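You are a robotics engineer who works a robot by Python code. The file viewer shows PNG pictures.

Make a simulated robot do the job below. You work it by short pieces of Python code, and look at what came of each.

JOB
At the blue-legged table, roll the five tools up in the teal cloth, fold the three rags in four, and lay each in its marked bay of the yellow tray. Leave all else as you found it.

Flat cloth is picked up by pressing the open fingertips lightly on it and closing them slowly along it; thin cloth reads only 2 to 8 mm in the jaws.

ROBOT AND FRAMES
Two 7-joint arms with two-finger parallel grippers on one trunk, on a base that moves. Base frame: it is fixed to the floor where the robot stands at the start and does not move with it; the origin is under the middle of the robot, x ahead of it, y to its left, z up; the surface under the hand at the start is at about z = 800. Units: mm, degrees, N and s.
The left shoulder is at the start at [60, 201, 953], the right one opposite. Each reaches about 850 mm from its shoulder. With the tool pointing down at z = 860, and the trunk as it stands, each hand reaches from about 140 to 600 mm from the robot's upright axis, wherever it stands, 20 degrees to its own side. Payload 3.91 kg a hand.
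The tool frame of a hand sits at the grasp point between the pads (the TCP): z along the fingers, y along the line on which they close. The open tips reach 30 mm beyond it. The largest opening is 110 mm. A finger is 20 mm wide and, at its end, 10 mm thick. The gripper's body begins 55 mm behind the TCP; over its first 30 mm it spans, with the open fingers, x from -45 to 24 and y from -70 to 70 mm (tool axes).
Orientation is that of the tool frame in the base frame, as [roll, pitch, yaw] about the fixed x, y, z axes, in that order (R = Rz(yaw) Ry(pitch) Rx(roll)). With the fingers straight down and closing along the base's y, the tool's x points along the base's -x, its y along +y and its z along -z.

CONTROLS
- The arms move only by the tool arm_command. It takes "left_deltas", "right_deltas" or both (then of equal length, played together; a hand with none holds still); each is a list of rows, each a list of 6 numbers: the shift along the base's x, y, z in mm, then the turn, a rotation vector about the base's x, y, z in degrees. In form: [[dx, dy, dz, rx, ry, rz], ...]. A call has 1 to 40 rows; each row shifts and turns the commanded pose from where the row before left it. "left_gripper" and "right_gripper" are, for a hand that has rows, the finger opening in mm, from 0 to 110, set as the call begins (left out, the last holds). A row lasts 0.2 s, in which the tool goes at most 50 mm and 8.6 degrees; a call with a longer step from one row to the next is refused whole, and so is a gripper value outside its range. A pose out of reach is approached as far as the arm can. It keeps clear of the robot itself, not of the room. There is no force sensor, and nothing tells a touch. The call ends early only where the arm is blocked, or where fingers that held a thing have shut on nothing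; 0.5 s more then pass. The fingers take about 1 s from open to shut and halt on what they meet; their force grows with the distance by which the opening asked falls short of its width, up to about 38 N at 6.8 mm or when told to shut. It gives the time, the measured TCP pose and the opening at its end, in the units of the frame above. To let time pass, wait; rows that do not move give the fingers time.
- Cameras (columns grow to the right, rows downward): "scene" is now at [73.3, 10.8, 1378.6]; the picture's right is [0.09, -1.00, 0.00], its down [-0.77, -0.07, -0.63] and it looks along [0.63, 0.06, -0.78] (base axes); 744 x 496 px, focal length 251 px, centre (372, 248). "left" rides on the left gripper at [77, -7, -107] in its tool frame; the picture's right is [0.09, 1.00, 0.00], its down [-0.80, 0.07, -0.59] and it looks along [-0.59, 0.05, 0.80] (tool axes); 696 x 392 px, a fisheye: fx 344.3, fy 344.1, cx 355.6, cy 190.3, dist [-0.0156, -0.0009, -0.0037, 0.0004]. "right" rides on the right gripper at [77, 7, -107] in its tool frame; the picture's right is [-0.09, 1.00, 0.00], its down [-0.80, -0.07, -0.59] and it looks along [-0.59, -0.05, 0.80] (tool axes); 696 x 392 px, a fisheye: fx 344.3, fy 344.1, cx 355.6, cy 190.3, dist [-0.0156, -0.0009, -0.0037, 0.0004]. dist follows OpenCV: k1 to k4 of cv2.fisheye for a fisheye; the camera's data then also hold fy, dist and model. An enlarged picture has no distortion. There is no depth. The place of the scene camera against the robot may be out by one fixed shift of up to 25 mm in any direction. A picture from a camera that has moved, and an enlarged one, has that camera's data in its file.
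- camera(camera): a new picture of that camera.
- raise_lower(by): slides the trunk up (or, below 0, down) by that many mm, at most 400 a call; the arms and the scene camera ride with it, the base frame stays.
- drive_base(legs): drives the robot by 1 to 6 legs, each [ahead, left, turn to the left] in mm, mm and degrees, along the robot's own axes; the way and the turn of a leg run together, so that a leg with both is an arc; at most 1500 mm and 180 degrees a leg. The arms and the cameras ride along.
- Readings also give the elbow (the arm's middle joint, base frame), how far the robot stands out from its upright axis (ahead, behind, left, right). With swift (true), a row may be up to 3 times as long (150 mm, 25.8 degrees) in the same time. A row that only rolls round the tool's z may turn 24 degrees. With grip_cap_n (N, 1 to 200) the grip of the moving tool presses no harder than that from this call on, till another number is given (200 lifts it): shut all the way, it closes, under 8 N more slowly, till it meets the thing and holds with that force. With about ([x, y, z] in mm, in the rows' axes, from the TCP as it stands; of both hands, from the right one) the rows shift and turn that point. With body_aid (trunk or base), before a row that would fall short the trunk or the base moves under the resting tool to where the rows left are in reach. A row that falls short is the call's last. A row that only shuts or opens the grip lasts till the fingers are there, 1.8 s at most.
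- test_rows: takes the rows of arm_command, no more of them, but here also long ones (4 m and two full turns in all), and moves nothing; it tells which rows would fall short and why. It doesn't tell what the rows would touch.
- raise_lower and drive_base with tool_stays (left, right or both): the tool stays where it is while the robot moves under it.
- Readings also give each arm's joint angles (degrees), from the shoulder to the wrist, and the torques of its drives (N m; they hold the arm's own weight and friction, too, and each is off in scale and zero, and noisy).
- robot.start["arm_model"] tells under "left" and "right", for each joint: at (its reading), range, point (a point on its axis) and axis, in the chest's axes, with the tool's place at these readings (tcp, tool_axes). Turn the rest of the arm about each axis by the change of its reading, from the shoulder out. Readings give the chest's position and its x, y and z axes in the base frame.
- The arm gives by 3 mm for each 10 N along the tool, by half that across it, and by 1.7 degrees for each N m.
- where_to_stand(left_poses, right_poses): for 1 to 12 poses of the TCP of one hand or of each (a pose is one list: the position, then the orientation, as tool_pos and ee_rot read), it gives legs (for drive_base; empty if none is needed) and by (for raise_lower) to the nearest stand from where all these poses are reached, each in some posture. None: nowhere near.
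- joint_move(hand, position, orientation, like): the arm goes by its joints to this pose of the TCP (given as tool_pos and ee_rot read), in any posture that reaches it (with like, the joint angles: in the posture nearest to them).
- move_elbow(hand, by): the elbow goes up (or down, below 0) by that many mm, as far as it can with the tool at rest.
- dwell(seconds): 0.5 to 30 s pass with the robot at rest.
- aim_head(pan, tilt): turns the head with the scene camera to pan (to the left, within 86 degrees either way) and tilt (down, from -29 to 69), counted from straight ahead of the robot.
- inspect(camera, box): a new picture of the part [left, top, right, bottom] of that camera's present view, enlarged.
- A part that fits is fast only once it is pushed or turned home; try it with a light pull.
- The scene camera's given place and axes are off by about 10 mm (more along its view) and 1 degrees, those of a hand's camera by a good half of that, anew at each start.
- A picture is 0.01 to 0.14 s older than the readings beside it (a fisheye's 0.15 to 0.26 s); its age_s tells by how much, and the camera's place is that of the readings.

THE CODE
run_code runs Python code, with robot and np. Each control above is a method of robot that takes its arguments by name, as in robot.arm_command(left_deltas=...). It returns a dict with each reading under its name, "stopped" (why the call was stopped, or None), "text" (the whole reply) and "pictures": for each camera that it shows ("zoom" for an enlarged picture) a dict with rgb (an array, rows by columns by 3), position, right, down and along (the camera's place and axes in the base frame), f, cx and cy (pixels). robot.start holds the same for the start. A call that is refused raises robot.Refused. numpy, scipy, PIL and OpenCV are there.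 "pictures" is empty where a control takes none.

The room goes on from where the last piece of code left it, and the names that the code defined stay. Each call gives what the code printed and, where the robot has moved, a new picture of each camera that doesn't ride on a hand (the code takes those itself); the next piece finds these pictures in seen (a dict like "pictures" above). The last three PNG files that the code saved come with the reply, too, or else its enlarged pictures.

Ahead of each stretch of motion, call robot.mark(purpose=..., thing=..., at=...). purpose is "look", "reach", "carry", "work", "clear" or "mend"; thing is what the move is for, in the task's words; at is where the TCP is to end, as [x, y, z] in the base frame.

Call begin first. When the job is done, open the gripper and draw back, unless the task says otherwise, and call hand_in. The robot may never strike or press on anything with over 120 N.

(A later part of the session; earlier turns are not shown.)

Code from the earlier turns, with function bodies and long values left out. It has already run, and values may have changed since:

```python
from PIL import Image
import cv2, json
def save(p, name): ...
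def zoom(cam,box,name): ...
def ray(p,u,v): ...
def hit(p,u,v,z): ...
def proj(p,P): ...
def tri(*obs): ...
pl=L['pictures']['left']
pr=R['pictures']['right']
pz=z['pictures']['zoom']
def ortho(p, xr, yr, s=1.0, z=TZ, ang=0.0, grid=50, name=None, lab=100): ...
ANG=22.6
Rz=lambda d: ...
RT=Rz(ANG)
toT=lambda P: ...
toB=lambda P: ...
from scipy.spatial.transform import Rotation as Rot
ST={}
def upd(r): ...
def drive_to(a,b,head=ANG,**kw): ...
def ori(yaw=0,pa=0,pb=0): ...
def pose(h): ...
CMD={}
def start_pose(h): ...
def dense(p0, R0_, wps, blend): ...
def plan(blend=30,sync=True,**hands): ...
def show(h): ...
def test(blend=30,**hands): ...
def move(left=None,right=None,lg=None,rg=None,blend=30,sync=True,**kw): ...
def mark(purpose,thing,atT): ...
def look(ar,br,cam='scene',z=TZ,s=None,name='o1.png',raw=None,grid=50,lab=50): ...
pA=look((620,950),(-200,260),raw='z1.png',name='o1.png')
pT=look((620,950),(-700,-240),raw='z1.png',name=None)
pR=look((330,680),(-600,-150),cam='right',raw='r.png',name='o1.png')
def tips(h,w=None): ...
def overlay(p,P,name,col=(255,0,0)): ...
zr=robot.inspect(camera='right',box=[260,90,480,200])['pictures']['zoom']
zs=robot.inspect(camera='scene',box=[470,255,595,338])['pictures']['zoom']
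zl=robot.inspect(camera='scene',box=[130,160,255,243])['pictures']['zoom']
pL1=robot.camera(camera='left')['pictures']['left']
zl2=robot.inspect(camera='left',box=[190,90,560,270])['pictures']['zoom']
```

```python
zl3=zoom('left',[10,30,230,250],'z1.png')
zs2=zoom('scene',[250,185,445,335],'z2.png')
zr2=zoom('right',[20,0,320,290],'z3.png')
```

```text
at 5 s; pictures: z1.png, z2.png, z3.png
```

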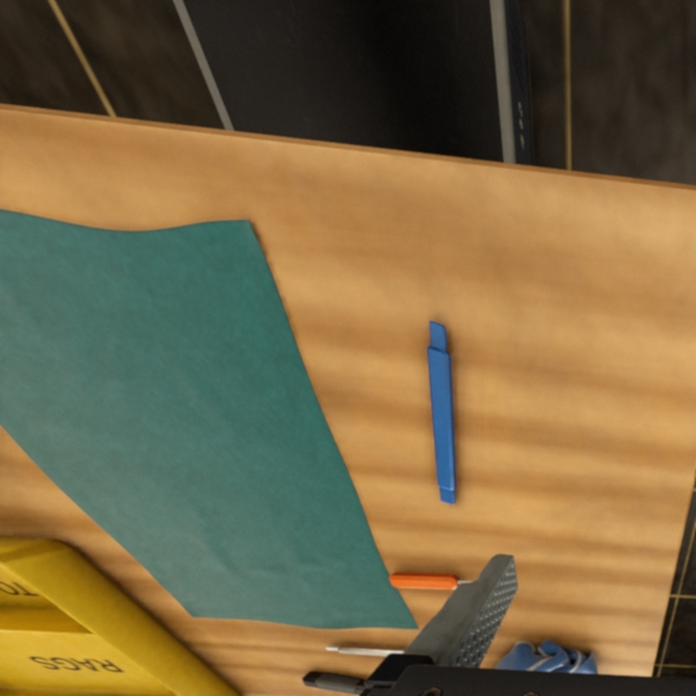

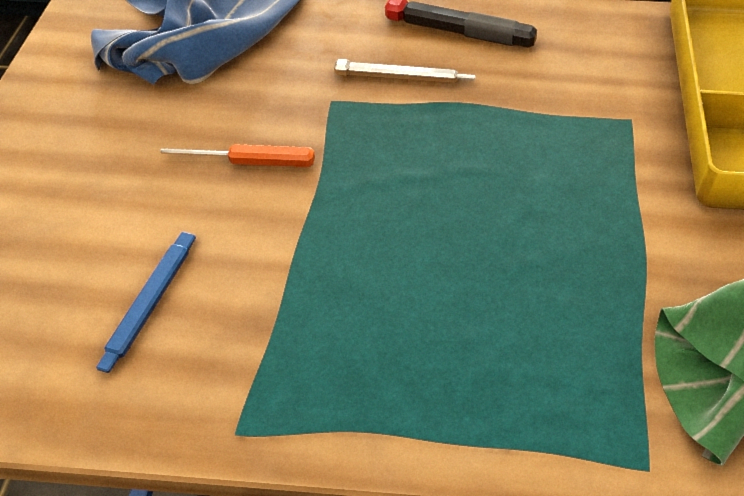

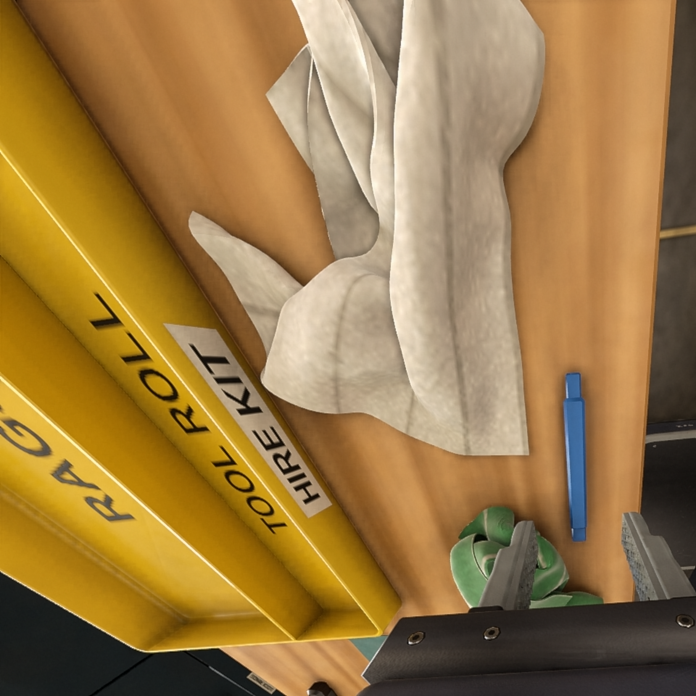

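```python
from scipy.optimize import least_squares
def axes(p): return np.array([p['right'],p['down'],p['along']],float).T
def corr(p,x,base=None):
    C=axes(p if base is None else base); q=dict(p)
    Rw=Rot.from_rotvec(C@np.radians(x[3:6])).as_matrix()
    q['position']=np.array(p['position'])+C@x[:3]
    for k in('right','down','along'): q[k]=Rw@np.array(p[k])
    return q
PIC={'pl':('left',pl,None),'pr':('right',pr,None),'pz':('scene',pz,None),'zr':('right',zr,pR),'zr2':('right',zr2,pR),'zl2':('left',zl2,pL1),'zl3':('left',zl3,pL1),
     'zs':('scene',zs,None),'zl':('scene',zl,None),'zs2':('scene',zs2,None),'pT':('scene',pT,None)}
tR=tips('right'); tL=tips('left')
known=[('zr',tR[1],166,314),('zr',tR[5],512,283),('zr',tR[4],505,392),('zl2',tL[0],117,320),('zl2',tL[1],108,257),('zl2',tL[4],513,347),('zl2',tL[5],535,287),
       ('zs',tR[0],334,219),('zs',tR[1],390,223),('zs',tR[4],382,353),('zl',tL[4],270,279),('zl',tL[5],240,313),('zl',tL[1],518,331)]
pts={'tNL':(1.5,[('pr',538,2),('pz',270,334),('zl3',249,220),('zs2',235,435)]),
'tNR':(1.5,[('pr',263,127),('pz',462,283),('pl',7,63),('zs2',650,471)]),
'tFL':(1.5,[('pl',274,207),('pz',255,172),('zl3',417,627),('zs2',331,101)]),
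'tFR':(1.5,[('zl3',193,616),('zs2',632,120)]),
'wc':(1.5,[('zr',151,61),('zs',296,323),('zr2',529,455)]),
'sd':(None,[('pl',368,108),('pz',172,218),('pr',652,167),('zs2',161,151)]),
'sil':(None,[('zl3',327,649),('zs2',476,77)]),
'l1a':(None,[('zl3',437,322),('zs2',104,369)]),
'l1b':(None,[('zl3',448,502),('zs2',188,234)]),
'l2a':(None,[('zr',344,390),('zs',106,385),('zr2',579,540)]),
'l2b':(None,[('zr2',573,374),('zs',466,423)]),
'lab1':(None,[('zr2',308,517),('pT',281,349)]),
'lab2':(None,[('zr2',331,504),('pT',268,375)]),
'lab3':(None,[('zr2',164,323),('pT',459,362)]),
}
names=list(pts); X0=[tri(*[(PIC[n][1],u,v) for n,u,v in pts[k][1]])[0] for k in names]
def unpack(x): return {'scene':x[:6],'left':x[6:12],'right':x[12:18]},x[18],x[19:].reshape(-1,3)
def res(x,verbose=False):
    c,tz,X=unpack(x); P={n:corr(p,c[cam],b) for n,(cam,p,b) in PIC.items()}; out=[]
    def e(n,Xp,u,v,sig):
        o,d=ray(P[n],u,v); r=np.cross(d,Xp-o); return r/sig
    for n,Xp,u,v in known: out+=list(e(n,Xp,u,v,.8))
    for k,Xp in zip(names,X):
        rr=[e(n,Xp,u,v,1.0 if n not in('pl','pr','pz') else 2.) for n,u,v in pts[k][1]]
        if verbose: print(k,toT(Xp).round(1),[round(float(np.linalg.norm(r)),1) for r in rr])
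        for r in rr: out+=list(r)
        if pts[k][0] is not None: out.append((Xp[2]-tz-pts[k][0])/.7)
    out+=list(c['scene']/[15,15,15,1,1,1])+list(c['left']/[5,5,6,.6,.6,.6])+list(c['right']/[5,5,6,.6,.6,.6])
    return np.array(out)
sol=least_squares(res,np.r_[np.zeros(18),800,np.ravel(X0)])
CAL,tz,X=unpack(sol.x); print({k:v.round(2) for k,v in CAL.items()},tz); r_=res(sol.x,True); print(np.linalg.norm(r_[:39].reshape(-1,3),axis=1).round(1))
```

```text
{'scene': array([ 3.03,  8.57, -7.59,  0.67,  0.53, -0.08]), 'left': array([-3.59, -2.28,  7.5 , -0.3 , -0.47,  0.37]), 'right': array([-6.64,  2.76, -1.8 ,  0.08,  0.12,  0.23])} 799.487817497757
tNL [382.1  85.9 801.2] [0.4, 0.8, 0.5, 0.3]
tNR [ 381.7 -216.1  800.6] [0.4, 1.0, 1.3, 0.9]
tFL [740.5  79.  801.1] [0.3, 0.4, 0.9, 1.0]
tFR [ 742.5 -223.3  801. ] [0.1, 0.1]
wc [ 448.4 -440.   801. ] [0.2, 0.5, 0.3]
sd [651.2 224.2 809.5] [0.3, 1.4, 0.4, 0.5]
sil [788.3 -64.6 805.3] [0.8, 0.8]
l1a [423.7 199.1 805.2] [0.7, 0.7]
l1b [558.9 172.1 805.5] [0.0, 0.0]
l2a [ 411.8 -353.5  803.2] [0.4, 0.1, 0.4]
l2b [ 406.9 -491.9  806.3] [0.2, 0.2]
lab1 [ 636.3 -416.4  835. ] [0.4, 0.4]
lab2 [ 634.6 -416.9  809. ] [0.1, 0.1]
lab3 [ 633.4 -536.1  837.8] [0.1, 0.1]
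[1.2 1.1 1.3 0.8 0.7 0.4 0.7 1.2 1.3 1.8 0.4 0.2 1. ]
at 5 s; pictures: none, as the robot has not moved
```

```python
TZ=799.5
def pic(cam='scene',box=None):
    p=robot.camera(camera=cam)['pictures'][cam]
    if box is None: return corr(p,CAL[cam])
    q=robot.inspect(camera=cam,box=[int(v) for v in box])['pictures']['zoom']; return corr(q,CAL[cam],p)
def boxfor(cam,C,pad=2):
    p=pic(cam); uv=proj(p,toB(C)); lo=uv.min(0)-pad; hi=uv.max(0)+pad; H,W=p['rgb'].shape[:2]
    return [int(max(0,lo[0])),int(max(0,lo[1])),int(min(W,hi[0])),int(min(H,hi[1]))]
def look(ar,br,cam='scene',z=None,s=None,name='o1.png',raw=None,grid=50,lab=50,h=30):
    z=TZ if z is None else z
    C=np.array([[a,b,zz] for a in ar for b in br for zz in (z,z+h)])
    p=pic(cam,boxfor(cam,C))
    if raw: save(p,raw)
    s=s or min(1000/(br[1]-br[0]),800/(ar[1]-ar[0]))
    if name: ortho(p,ar,br,s,z=z,ang=ANG,name=name,grid=grid,lab=lab)
    return p
def H(p,u,v,z=None): return toT(hit(p,u,v,TZ if z is None else z)).round(1)
def TR(*obs):
    X,e=tri(*obs); return toT(X).round(1),e
cA=corr(pA,CAL['scene']); cT=corr(pT,CAL['scene']); c2=corr(zs2,CAL['scene']); cr2=corr(zr2,CAL['right'],pR)
print('pump',H(cA,391,150,812),H(cA,602,189,812),H(cA,465,163,812))
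print('gauge',H(cA,319,232,807),H(cA,490,245,807))
print('sd',H(cA,171,354,809),H(cA,292,359,809),H(cA,77,349,809))
print('tray rim near-left',TR((cT,90,322),(cr2,383,633)),'div left',TR((cT,73,225),(cr2,294,639)),'far left',TR((cT,48,79),(cr2,143,651)))
for zz in (840,): print([H(cT,u,v,zz) for u,v in((90,322),(73,225),(48,79),(500,101),(602,257))])
# arm model
AM=robot.start['arm_model']
def fk(h,q,full=False):
    m=AM[h]; T=np.eye(4); pts_=[]
    for i in range(7):
        ax=np.array(m['axis'][i]); pt=np.array(m['point'][i]); Rm=Rot.from_rotvec(ax/np.linalg.norm(ax)*np.radians(q[i]-m['at'][i])).as_matrix()
        pts_.append(T[:3,:3]@pt+T[:3,3]); A=np.eye(4);A[:3,:3]=Rm;A[:3,3]=pt-Rm@pt; T=T@A
    p=T[:3,:3]@np.array(m['tcp'])+T[:3,3]; Rm=T[:3,:3]@np.array(m['tool_axes']).T
    return (p,Rm,np.array(pts_)) if full else (p,Rm)
def ik(h,pT_,RT_,base=None,q0=None,margin=3):
    # base: (a,b,z_chest) in table frame, heading = table
    c=toT(ST['chest position']) if base is None else np.array(base,float)
    q0=np.array(ST[h+'_joint angles'] if q0 is None else q0,float); rg=np.array(AM[h]['range']); lo=rg[:,0]+margin; hi=rg[:,1]-margin; lo[3]=12
    def f(q):
        p,Rm=fk(h,q); return np.r_[p-(np.array(pT_)-c),200*Rot.from_matrix(Rm@RT_.T).as_rotvec(),.01*(q-q0)]
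    s=least_squares(f,np.clip(q0,lo+.1,hi-.1),bounds=(lo,hi)); return s.x.round(),round(float(np.linalg.norm(s.fun[:6])),1)
for t in (0,20,30,40):
    print(t,ik('left',[868,-40,831],ori(-90,t)),ik('left',[788,20,831],ori(-90,t)),ik('right',[868,-40,831],ori(90,t)))
```

```text
pump [885.   42.5 812. ] [ 852.  -125.3  812. ] [874.  -17.5 812. ]
gauge [788.   83.6 807. ] [785.4 -44.4 807. ]
sd [653.5 160.4 809. ] [656.4  78.5 809. ] [652.3 224.6 809. ]
tray rim near-left (array([ 637.9, -280.6,  845.7]), [1.9, 1.9]) div left (array([ 742.1, -280.2,  844.4]), [0.6, 0.6]) far left (array([ 932.1, -277.7,  845. ]), [1.2, 1.2])
[array([ 645.9, -283.3,  840. ]), array([ 748.1, -282.1,  840. ]), array([ 941.5, -280.3,  840. ]), array([ 946.3, -675.3,  840. ]), array([ 749.1, -679.3,  840. ])]
0 (array([-12.,  82.,   3.,  12., -23.,  75., -76.]), 75.8) (array([ -9.,  80.,  -1.,  12., -19.,  88., -81.]), 14.2) (array([-17.,  86.,  35.,  12., -55.,  73., -65.]), 97.0)
20 (array([-14.,  83.,  -2.,  12., -22.,  65., -75.]), 27.6) (array([ -8.,  64.,   5.,  47., -33.,  56., -68.]), 0.0) (array([-21.,  87.,   2.,  12., -29.,  61., -65.]), 51.4)
30 (array([-14.,  84.,  -5.,  12., -23.,  59., -73.]), 4.3) (array([ -8.,  59.,   4.,  60., -42.,  40., -58.]), 0.0) (array([-23.,  88., -10.,  12., -22.,  55., -63.]), 29.7)
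40 (array([-14.,  76.,  -2.,  34., -37.,  40., -61.]), 0.0) (array([-11.,  56.,  -3.,  70., -54.,  25., -42.]), 0.0) (array([-25.,  90., -20.,  12., -18.,  49., -60.]), 9.1)
at 5 s; pictures: none, as the robot has not moved
```

```python
zc=pic('right',[430,10,696,290]); save(zc,'z1.png')
sc=pic('scene',[200,330,560,496]); save(sc,'z2.png')
for h,pp in (('left',[868,-40,829]),):
    for t in (0,15):
        Rm=RT@ori(-90,t); e=Rot.from_matrix(Rm).as_euler('xyz',degrees=True)
        print(robot.where_to_stand(left_poses=[list(toB(pp))+list(e)])['text'])
```

```text
legs: [[225.0, 0.0, 0.0], [0.0, 0.0, -15.0]]
by: -100.0
legs: [[225.0, 0.0, 0.0]]
by: -100.0
at 5 s; pictures: scene, z1.png, z2.png
```

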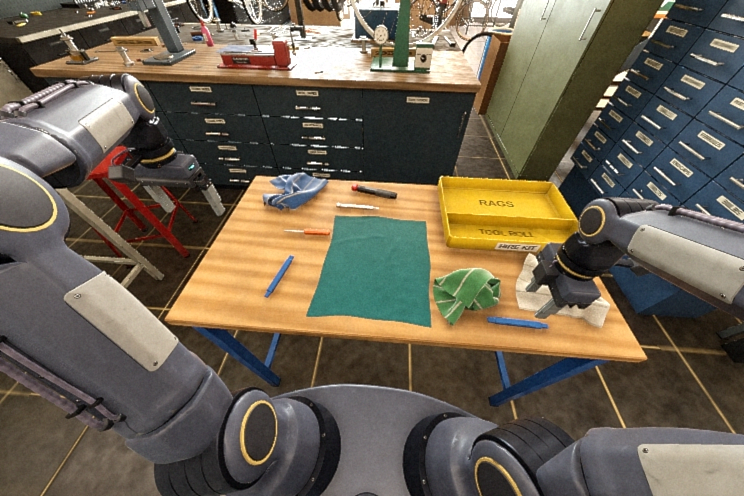

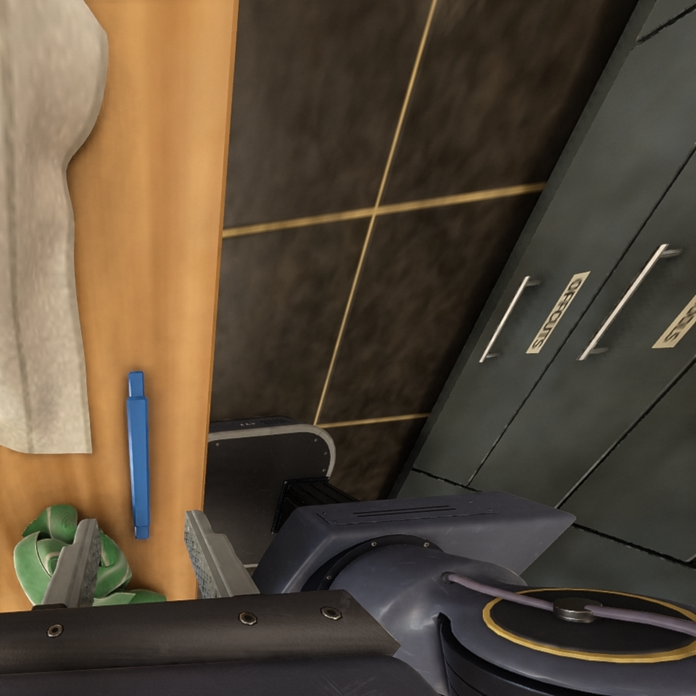

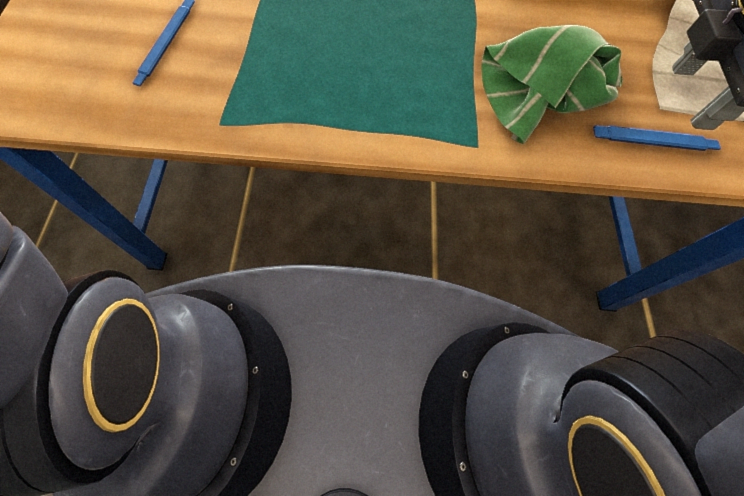

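```python
c=toT(ST['chest position']); print(c)
for zz in (800,750):
    print(zz,[ (H(sc,u,v,zz)-c)[:2].round().tolist() for u,v in((150,290),(230,271),(320,265),(400,270),(480,290),(570,331))])
print('cab',H(zc,412,468,0),H(zc,520,235,0),H(zc,640,10,0))
print('base',H(zc,330,450,200),H(zc,215,432,200))
print('table edge',H(zc,205,500),H(zc,232,10))
for base in ([70,-100,952],[110,-100,952],[120,-200,1000],[120,-240,1030]):
  for t in (0,10,15,20,25):
    print(base,t,ik('left',[868,-42,829],ori(-90,t),base))
```

```text
[ 73.2640302  -95.92075833 952.4       ]
800 [[137.0, 207.0], [160.0, 134.0], [173.0, 45.0], [175.0, -34.0], [164.0, -113.0], [138.0, -194.0]]
750 [[144.0, 224.0], [168.0, 145.0], [182.0, 49.0], [185.0, -38.0], [173.0, -123.0], [144.0, -212.0]]
cab [-650.6  -91.7    0. ] [-613.1 -680.5    0. ] [-625.4 -961.3    0. ]
base [-171.1 -248.   200. ] [ 177.8 -330.   200. ]
table edge [ 349.1 -387.5  799.5] [ 354.  -617.2  799.5]
[70, -100, 952] 0 (array([-12.,  82.,   3.,  12., -23.,  74., -77.]), 77.6)
[70, -100, 952] 10 (array([-13.,  83.,   0.,  12., -23.,  69., -76.]), 53.4)
[70, -100, 952] 15 (array([-13.,  83.,  -1.,  12., -23.,  67., -76.]), 41.4)
[70, -100, 952] 20 (array([-13.,  83.,  -2.,  12., -22.,  64., -75.]), 29.5)
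[70, -100, 952] 25 (array([-14.,  84.,  -3.,  12., -23.,  61., -74.]), 17.7)
[110, -100, 952] 0 (array([-13.,  82.,   1.,  12., -21.,  80., -76.]), 50.3)
[110, -100, 952] 10 (array([-14.,  82.,  -1.,  12., -21.,  76., -76.]), 25.9)
[110, -100, 952] 15 (array([-14.,  83.,  -2.,  12., -21.,  73., -75.]), 13.8)
[110, -100, 952] 20 (array([-14.,  83.,  -3.,  12., -21.,  70., -75.]), 1.7)
[110, -100, 952] 25 (array([-14.,  76.,   0.,  27., -28.,  59., -69.]), 0.0)
[120, -200, 1000] 0 (array([ -4.,  83.,  -0.,  12., -20.,  80., -84.]), 31.5)
[120, -200, 1000] 10 (array([ -5.,  83.,  -2.,  12., -19.,  75., -84.]), 6.6)
[120, -200, 1000] 15 (array([ -4.,  79.,   1.,  22., -23.,  67., -82.]), 0.0)
[120, -200, 1000] 20 (array([ -3.,  73.,   4.,  34., -29.,  56., -77.]), 0.0)
[120, -200, 1000] 25 (array([ -3.,  70.,   5.,  43., -34.,  47., -72.]), 0.0)
[120, -240, 1030] 0 (array([ -0.,  84.,   0.,  12., -20.,  78., -88.]), 30.0)
[120, -240, 1030] 10 (array([ -0.,  84.,  -1.,  12., -19.,  73., -88.]), 5.2)
[120, -240, 1030] 15 (array([  0.,  79.,   2.,  24., -24.,  63., -85.]), 0.0)
[120, -240, 1030] 20 (array([  1.,  74.,   5.,  35., -29.,  53., -80.]), 0.0)
[120, -240, 1030] 25 (array([  2.,  71.,   6.,  44., -34.,  44., -76.]), 0.0)
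at 5 s; pictures: none, as the robot has not moved
```

```python
def grip(lg=None,rg=None,n=1,**kw):
    a={}
    if lg is not None: a.update(left_deltas=[[0]*6]*n,left_gripper=lg)
    if rg is not None: a.update(right_deltas=[[0]*6]*n,right_gripper=rg)
    r=upd(robot.arm_command(**a,**kw)); print('t',ST['clock'],'w',ST['left_grip_width'],ST['right_grip_width']); return r
mark('reach','tyre lever and screwdriver (tools)',[409.3,-422.7,831.5])
r=move(right=[([409.3,-422.7,865],ori(88)),([409.3,-422.7,831.5],None,70)],
       left=[([600,140,930],ori(-88.4))],lg=44,rg=36,sync=False)
p=pic('right'); save(p,'r.png')
```

```text
left T [599.  139.5 930.4] z [ 0. -0. -1.] y [1.   0.03 0.  ] w 44.0 q [3, 31, 10, 79, -26, 74, -74]
right T [ 409.  -424.5  832.2] z [-0. -0. -1.] y [-1.    0.03  0.  ] w 35.9 q [-15, 12, -37, 122, -17, 42, -96]
at 8 s; pictures: scene, r.png
```

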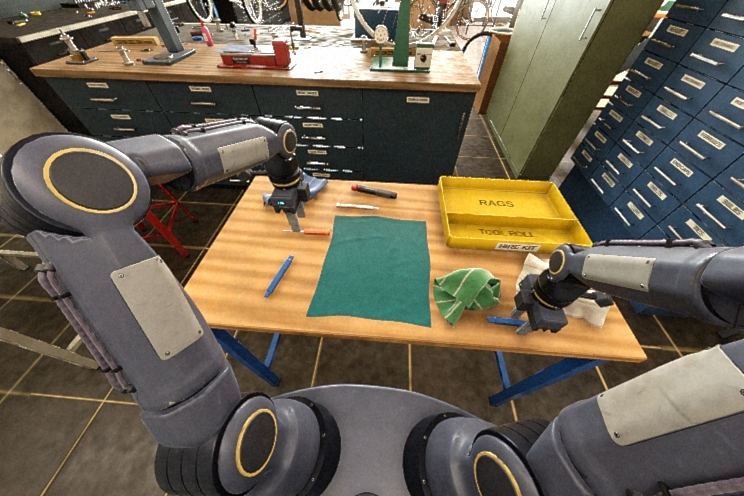

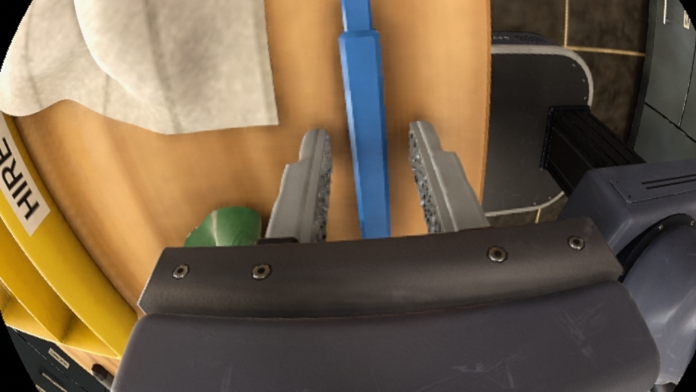

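```python
grip(rg=0)
mark('carry','tyre lever onto the teal cloth',[605,-69,834])
r=move(right=[([409.3,-422.7,925],None,180),([605,-69,915],ori(90),280),([605,-69,834],None,110)],
       left=[([654.7,130,885],None),([654.7,130,833],None,60)],sync=False,blend=45)
p=pic('right'); save(p,'r.png'); p=pic('left'); save(p,'l.png')
```

```text
t 9.1 w 44.0 14.9
Traceback (most recent call last):
  File "code18", line 4, in <module>
    r=move(right=[([409.3,-422.7,925],None,180),([605,-69,915],ori(90),280),([605,-69,834],None,110)],
  File "code7", line 60, in move
    r=upd(robot.arm_command(**a,**kw)); e=min(N,s+40); bad=False
          ~~~~~~~~~~~~~~~~~^^^^^^^^^^
Refused: row 4 steps farther than a row can; nothing moved
at 9 s; pictures: scene
```

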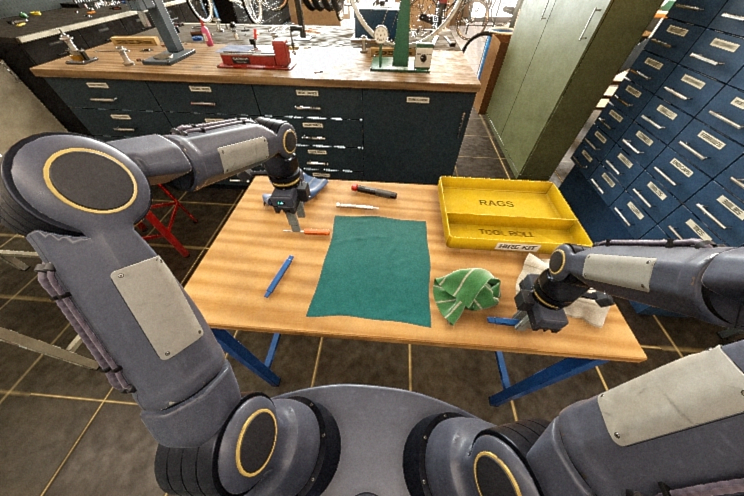

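```python
_dense=dense
def dense(p0,R0_,wps,blend):
    return _dense(p0,R0_,[(w[0],w[1] if len(w)>1 else None,min(w[2],244) if len(w)>2 else 230) for w in wps],blend)
r=move(right=[([409.3,-422.7,925],None,180),([605,-69,915],ori(90),280),([605,-69,834],None,110)],
       left=[([654.7,130,885],None),([654.7,130,833],None,60)],sync=False,blend=45)
p=pic('right'); save(p,'r.png'); p=pic('left'); save(p,'l.png')
```

```text
left T [653.4 130.4 833.5] z [ 0.   -0.01 -1.  ] y [1.   0.03 0.  ] w 44.0 q [4, 46, 8, 72, -29, 66, -74]
right T [605.  -70.2 834.9] z [-0.  0. -1.] y [-1.  0.  0.] w 14.9 q [-37, 57, -17, 71, -4, 63, -62]
at 13 s; pictures: scene, r.png, l.png
```

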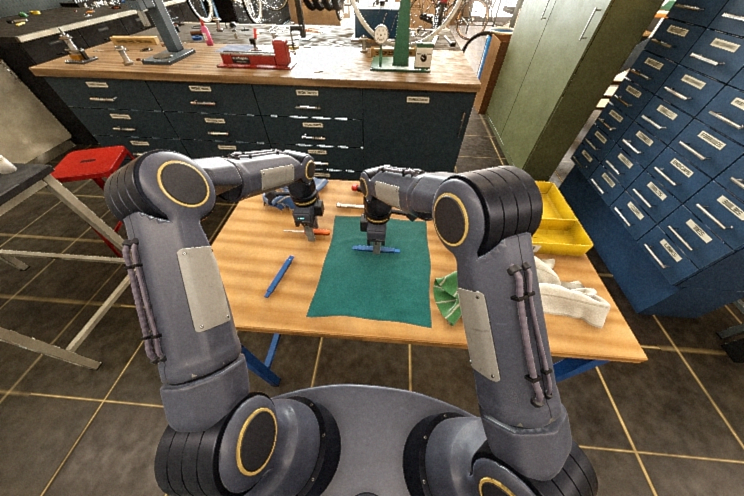

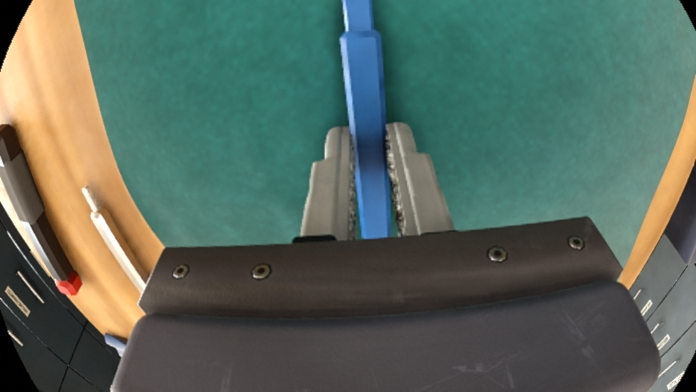

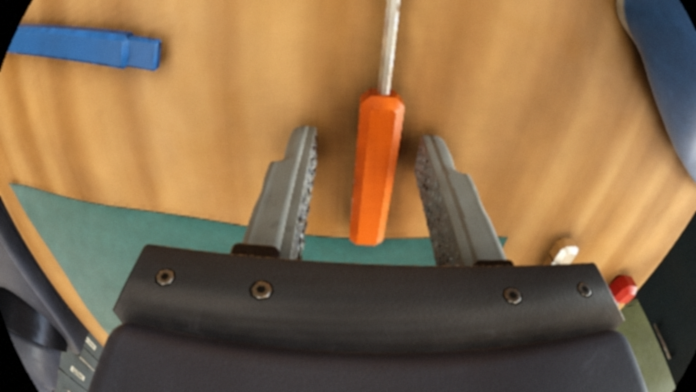

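```python
mark('reach','screwdriver',[654.7,130,835])
r=move(left=[([655.7,130,835],None,10)],right=[([605,-69,834],None)],lg=0,rg=30)
grip(lg=0)
mark('carry','screwdriver onto the teal cloth',[586,-90,839])
r=move(right=[([605,-69,900],None,160),([560,-330,950],None,250)],
       left=[([655,130,880],None,90),([586,-90,885],ori(-90),170),([586,-90,839],None,70)],sync=False,blend=35)
p=pic('left'); save(p,'l.png')
p=look((540,680),(-180,40),raw='z1.png',name=None)
```

```text
left T [654.4 129.4 835.4] z [-0.   -0.01 -1.  ] y [ 1.    0.03 -0.  ] w 15.9 q [4, 46, 9, 72, -28, 66, -74]
right T [605.  -70.  834.4] z [-0.  0. -1.] y [-1.  0.  0.] w 29.7 q [-37, 57, -17, 71, -4, 63, -62]
t 14.8 w 15.9 29.7
left T [584.2 -90.7 839.8] z [-0. -0. -1.] y [ 1.  0. -0.] w 15.9 q [-19, 50, 10, 80, -29, 63, -47]
right T [ 559.8 -332.   950.4] z [-0.  0. -1.] y [-1.  0.  0.] w 29.7 q [-22, 25, -23, 86, -11, 71, -86]
at 19 s; pictures: scene, l.png, z1.png
```

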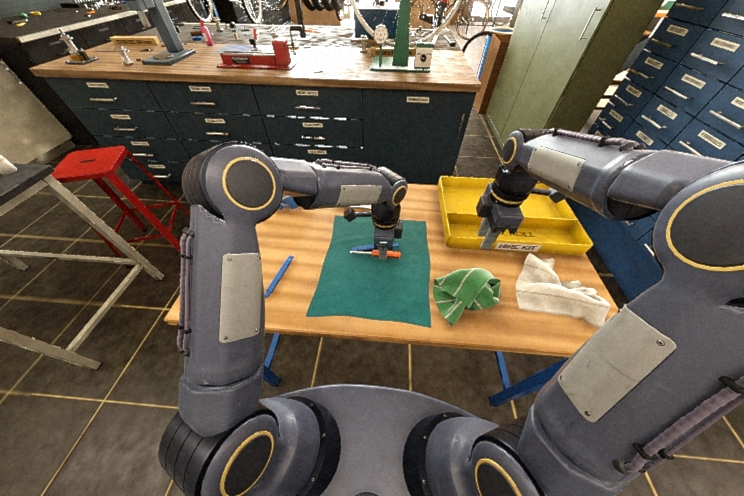

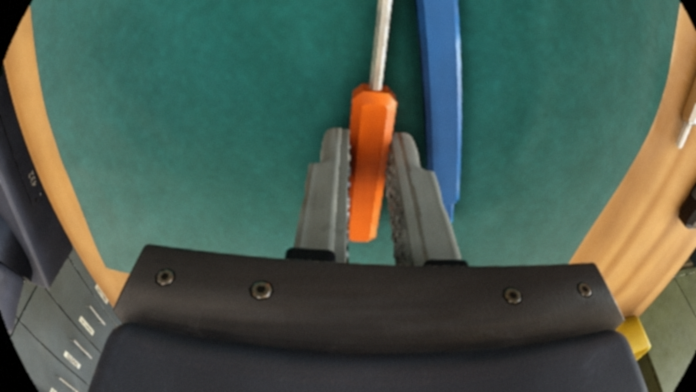

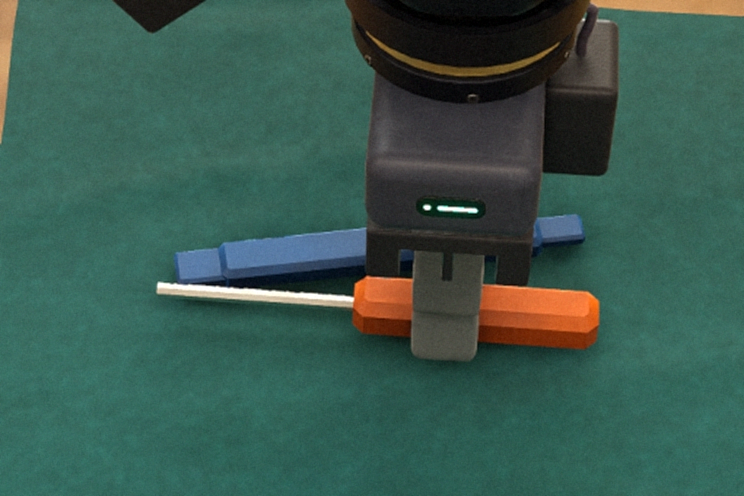

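```python
print(H(p,177,262,808),H(p,583,224,808),H(p,157,288,814),H(p,599,318,814))
q=pic('left',[260,0,520,260]); save(q,'l.png')
q2=pic('right'); save(q2,'r.png')
```

```text
[599.3   1.3 808. ] [ 628.4 -134.5  808. ] [582.8   5.4 814. ] [ 583.2 -139.9  814. ]
at 19 s; pictures: l.png, r.png
```

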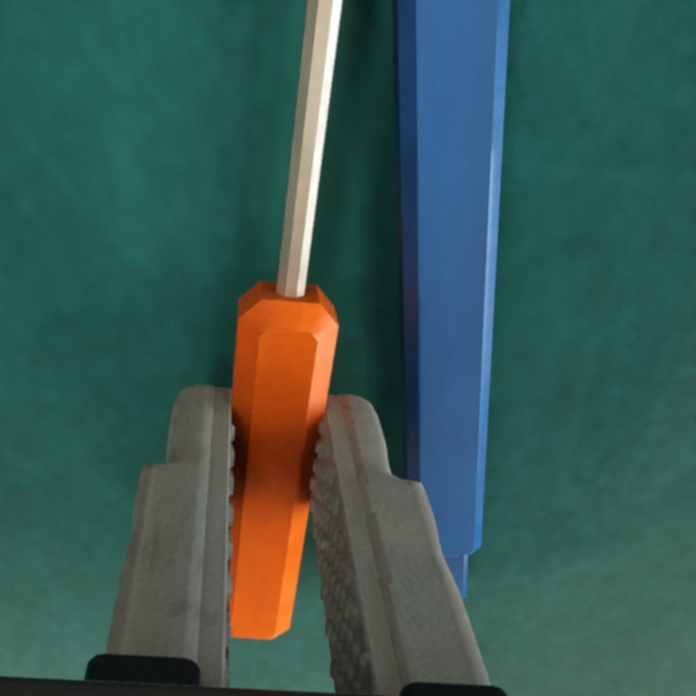

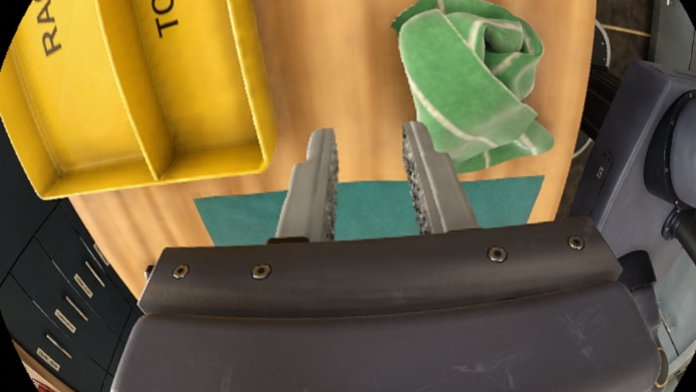

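```python
mark('clear','screwdriver',[620,-70,905])
grip(lg=24)
r=move(left=[([586,-90,880],None,120),([640,-60,915],None,200)])
p=look((540,680),(-180,40),raw='z1.png',name='o1.png',z=808)
```

```text
t 19.4 w 23.8 29.7
left T [638.6 -59.9 915.8] z [-0.01 -0.   -1.  ] y [ 1.    0.   -0.01] w 23.8 q [-17, 50, 11, 62, -27, 79, -57]
at 21 s; pictures: scene, z1.png, o1.png
```

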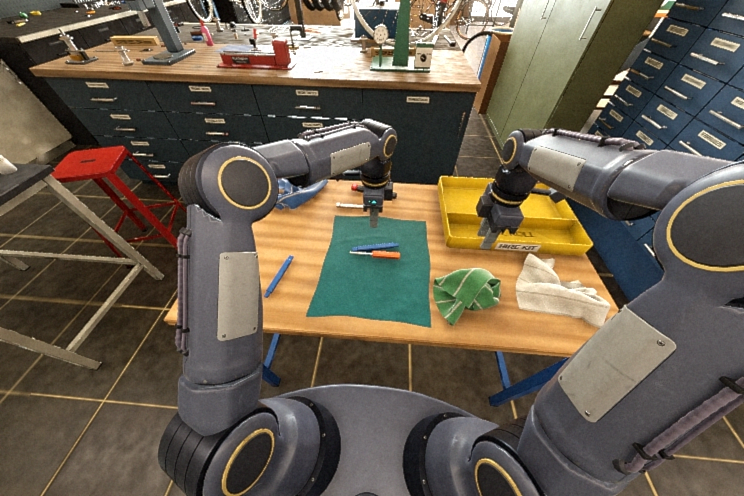

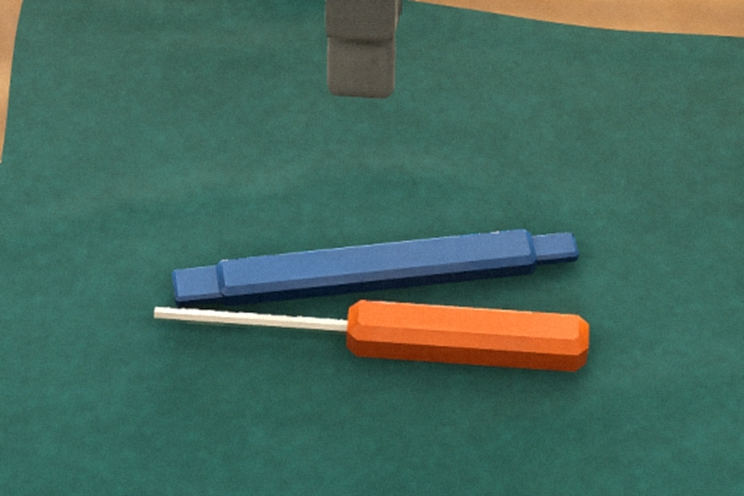

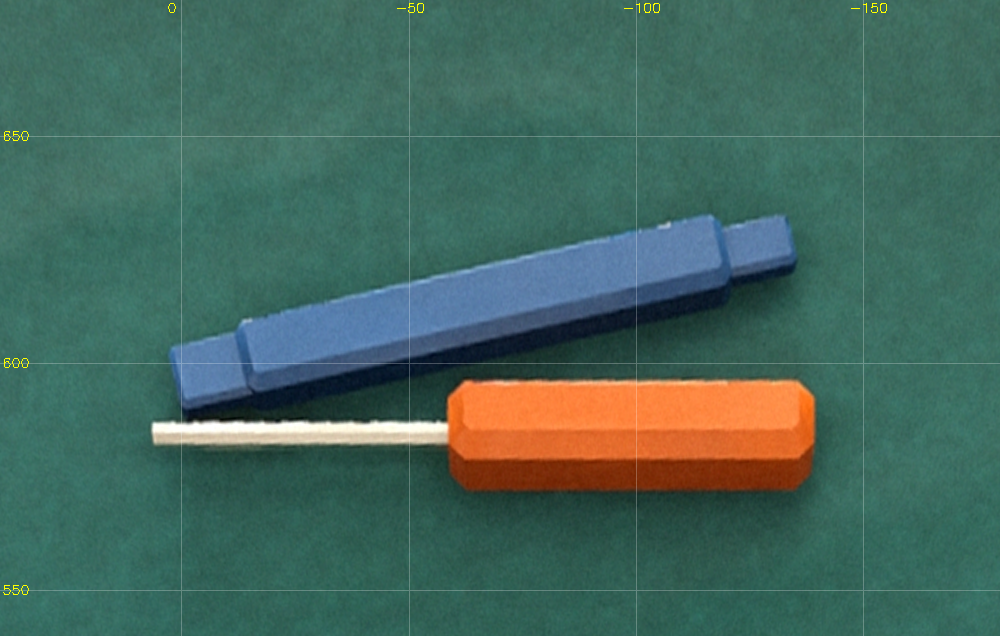

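```python
def drive(da,db,dh=0,**kw):
    r=upd(robot.drive_base(legs=[[float(da),float(db),float(dh)]],**kw)); CMD.clear()
    print('chest T',toT(ST['chest position']).round(1),ST['robot x, y, heading'][2]); return r
mark('reach','pump (tool)',[868,-41,840])
r=drive(64,-15)
for t in (10,15,20):
    Rp=Rz(-11.1)@ori(-90,t); tip=np.array([868.5,-38,806]); tcp=tip-Rp[:,2]*30
    print(t,tcp.round(1),ik('left',tcp,Rp)); test(left=[(tcp+[-10,0,50],Rp),(tcp,None,70)])
```

```text
chest T [ 138.1 -112.2  951.9] 22.4
10 [863.4 -37.  835.5] (array([-11.,  81.,  10.,  12., -30.,  82., -87.]), 1.3)
8 rows: every row is in reach
15 [860.9 -36.5 835. ] (array([-10.,  73.,  11.,  30., -32.,  69., -82.]), 0.0)
8 rows: every row is in reach
20 [858.4 -36.  834.2] (array([ -9.,  67.,  11.,  42., -34.,  59., -78.]), 0.0)
8 rows: every row is in reach
at 22 s; pictures: scene
```

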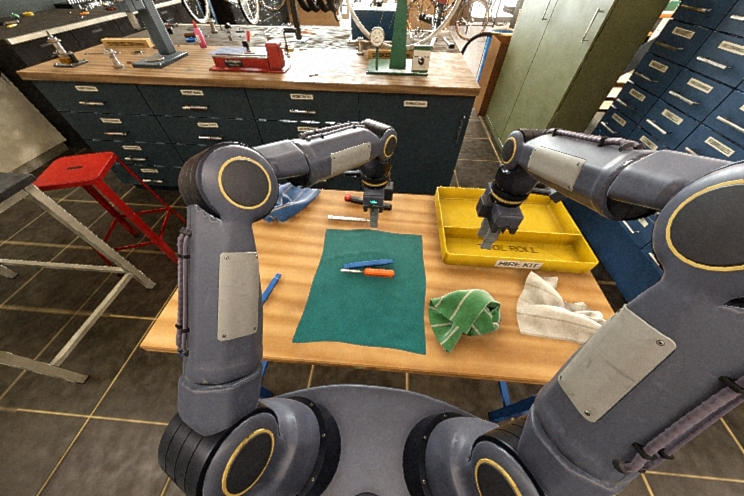

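```python
Rp=Rz(-11.1)@ori(-90,13); cen=np.array([868.5,-41.4,811.5]); tcp=cen-Rp[:,2]*26.5
r=move(left=[(tcp-Rp[:,2]*38,Rp)],lg=46)
q=look((820,920),(-150,70),cam='left',z=811.5,raw='l.png',h=10)
```

```text
left T [854.3 -38.5 874.4] z [ 0.22 -0.04 -0.97] y [ 0.96 -0.19  0.22] w 45.9 q [-12, 71, 12, 26, -32, 77, -83]
at 24 s; pictures: scene, l.png, o1.png
```

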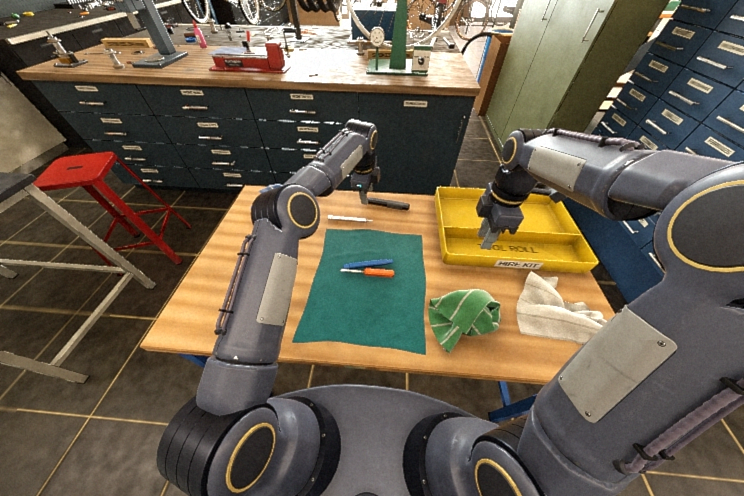

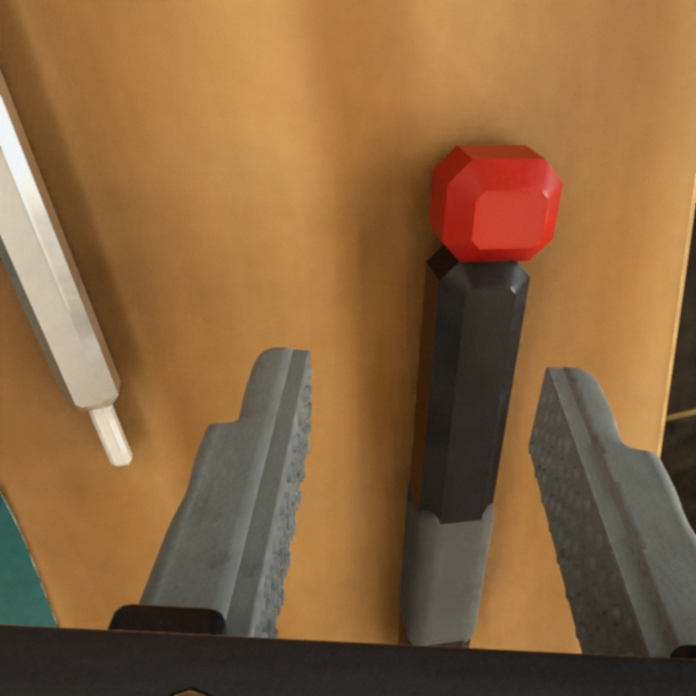

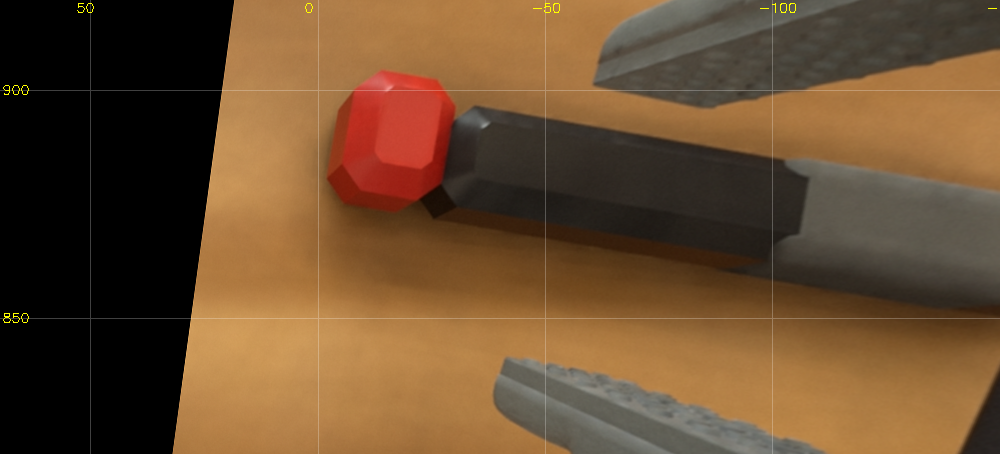

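```python
print('gauge tip',H(q,120,463,805.3),'red',H(q,495,170,812))
p=look((740,940),(-220,120),raw='z1.png',name='o1.png',z=811.5)
```

```text
gauge tip [788.  -64.4 805.3] red [888.8  -8.3 812. ]
at 24 s; pictures: z1.png, o1.png
```

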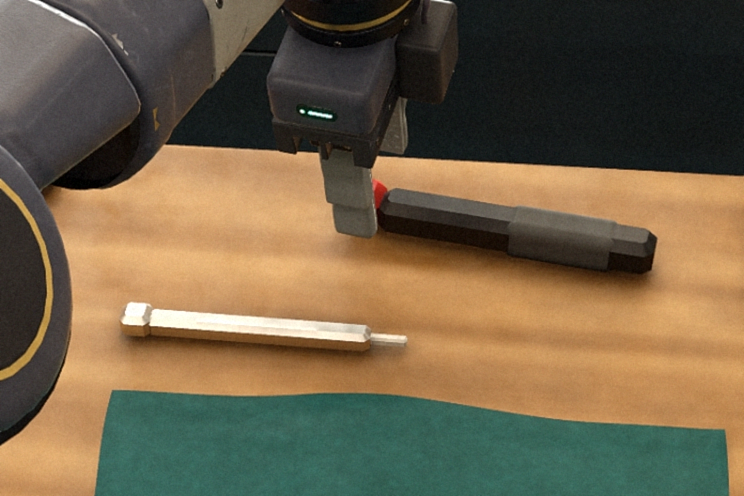

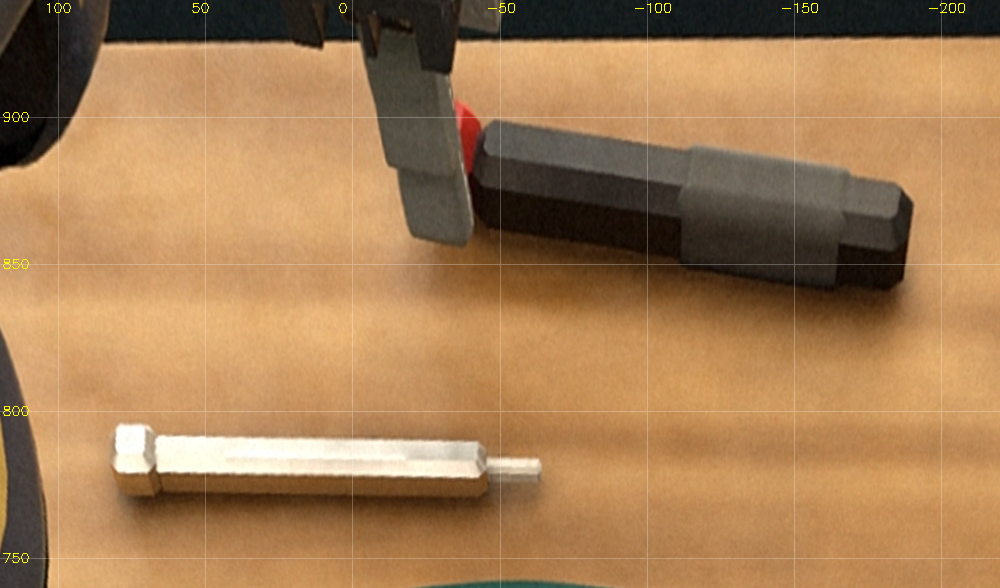

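```python
q=look((820,920),(-220,20),cam='left',z=811.5,raw='l.png',h=10,name='o2.png')
p=look((820,940),(-220,20),raw='z1.png',name=None,z=811.5)
print(ST['clock'],p['age_s'],q['age_s'])
```

```text
23.6 0.052 0.209
at 24 s; pictures: l.png, o2.png, z1.png
```

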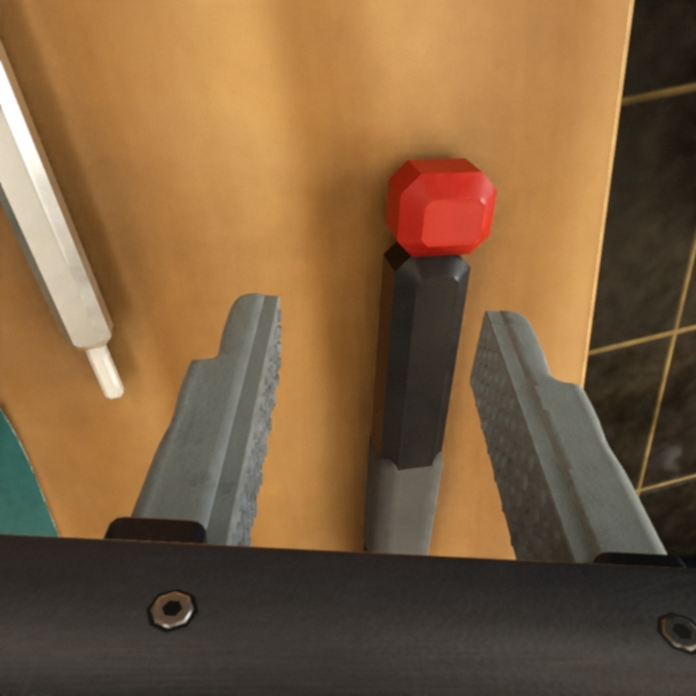

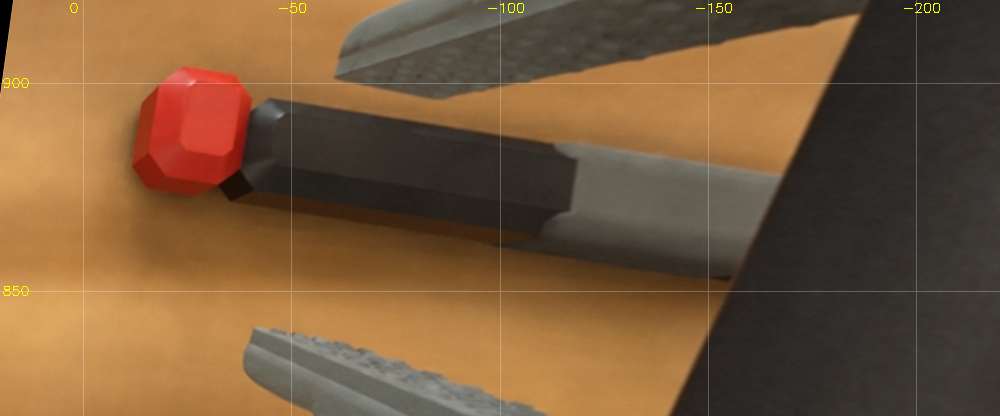

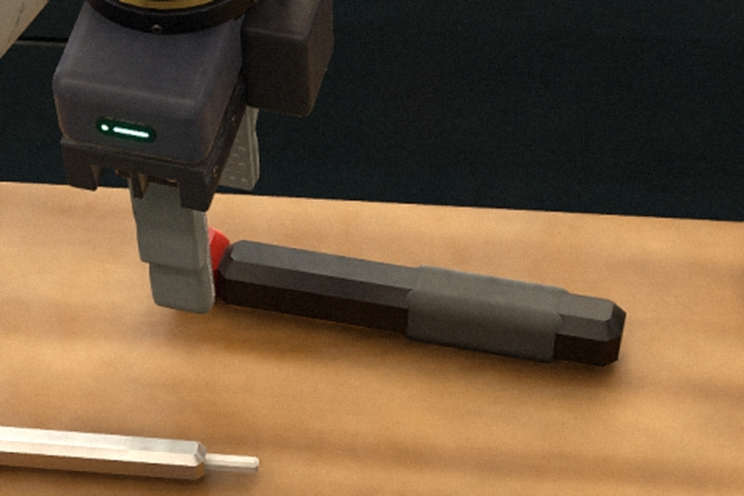

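```python
print(H(p,622,335,812),H(p,222,272,812),H(q,430,255,812))
Rp=Rz(-8.6)@ori(-90,18); cen=np.array([873.5,-100,811.5]); tcp=cen-Rp[:,2]*27
print(ik('left',tcp,Rp)); w=[(tcp-Rp[:,2]*32,Rp,150),(tcp,None,60)]; test(left=w,blend=15)
mark('reach','pump (tool)',tcp)
r=move(left=w,lg=42,blend=15)
q=pic('left',[250,20,520,270]); save(q,'l.png')
```

```text
[ 857.7 -189.1  812. ] [879.1 -42.5 812. ] [884.7 -38.2 812. ]
(array([-16.,  78.,  10.,  24., -33.,  69., -75.]), 0.0)
6 rows: every row is in reach
left T [865.1 -99.  838.5] z [ 0.3  -0.05 -0.95] y [ 0.94 -0.14  0.31] w 41.6 q [-16, 77, 10, 24, -33, 69, -75]
at 25 s; pictures: scene, l.png
```

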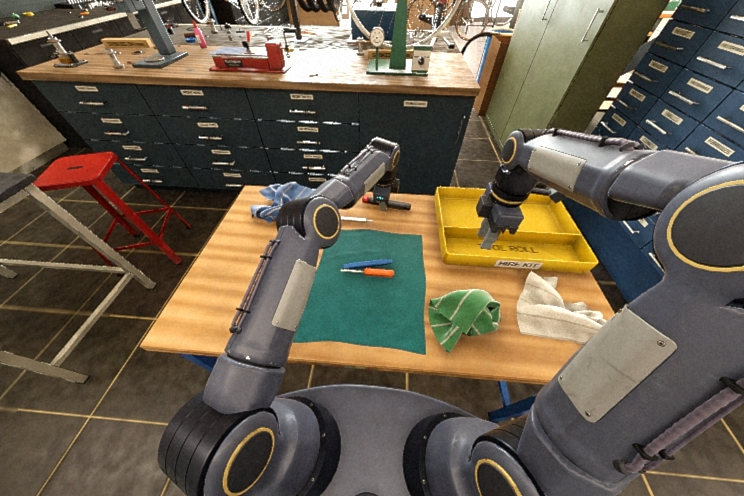

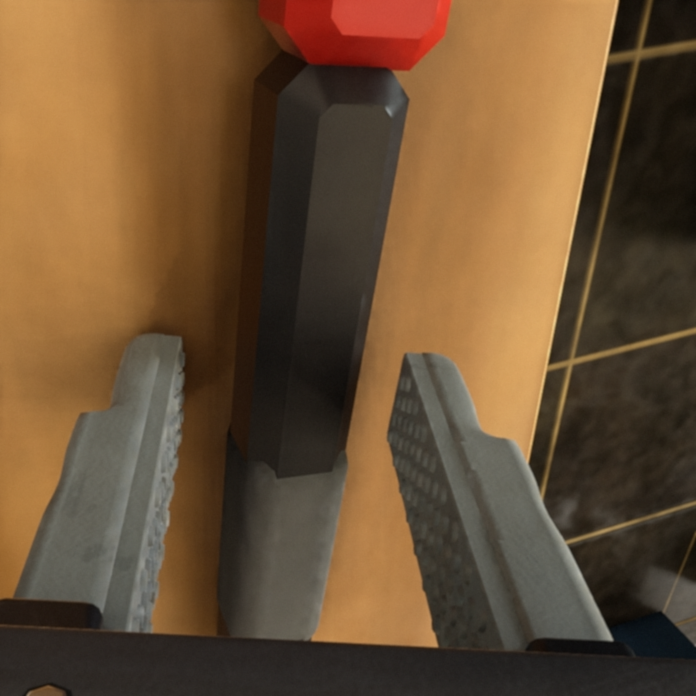

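```python
r=move(left=[(tcp+Rp[:,2]*2,None,8)],lg=0); grip(lg=0)
mark('carry','pump onto the teal cloth',[636,-66,841])
r=move(left=[(tcp+[-25,0,55],None,130),([650,-66,880],ori(-86),230)],blend=35)
q=pic('left',[200,0,540,270]); save(q,'l.png')
p=look((560,700),(-190,50),raw='z1.png',name='o1.png',z=808,h=60)
```

```text
left T [864.8 -98.5 839.8] z [ 0.31 -0.05 -0.95] y [ 0.94 -0.14  0.31] w 21.3 q [-16, 77, 10, 25, -33, 68, -75]
t 26.7 w 21.3 29.7
left T [649.1 -65.7 879.7] z [-0.01 -0.   -1.  ] y [ 1.    0.07 -0.01] w 21.3 q [-18, 43, 8, 81, -26, 67, -49]
at 29 s; pictures: scene, l.png, z1.png, o1.png
```

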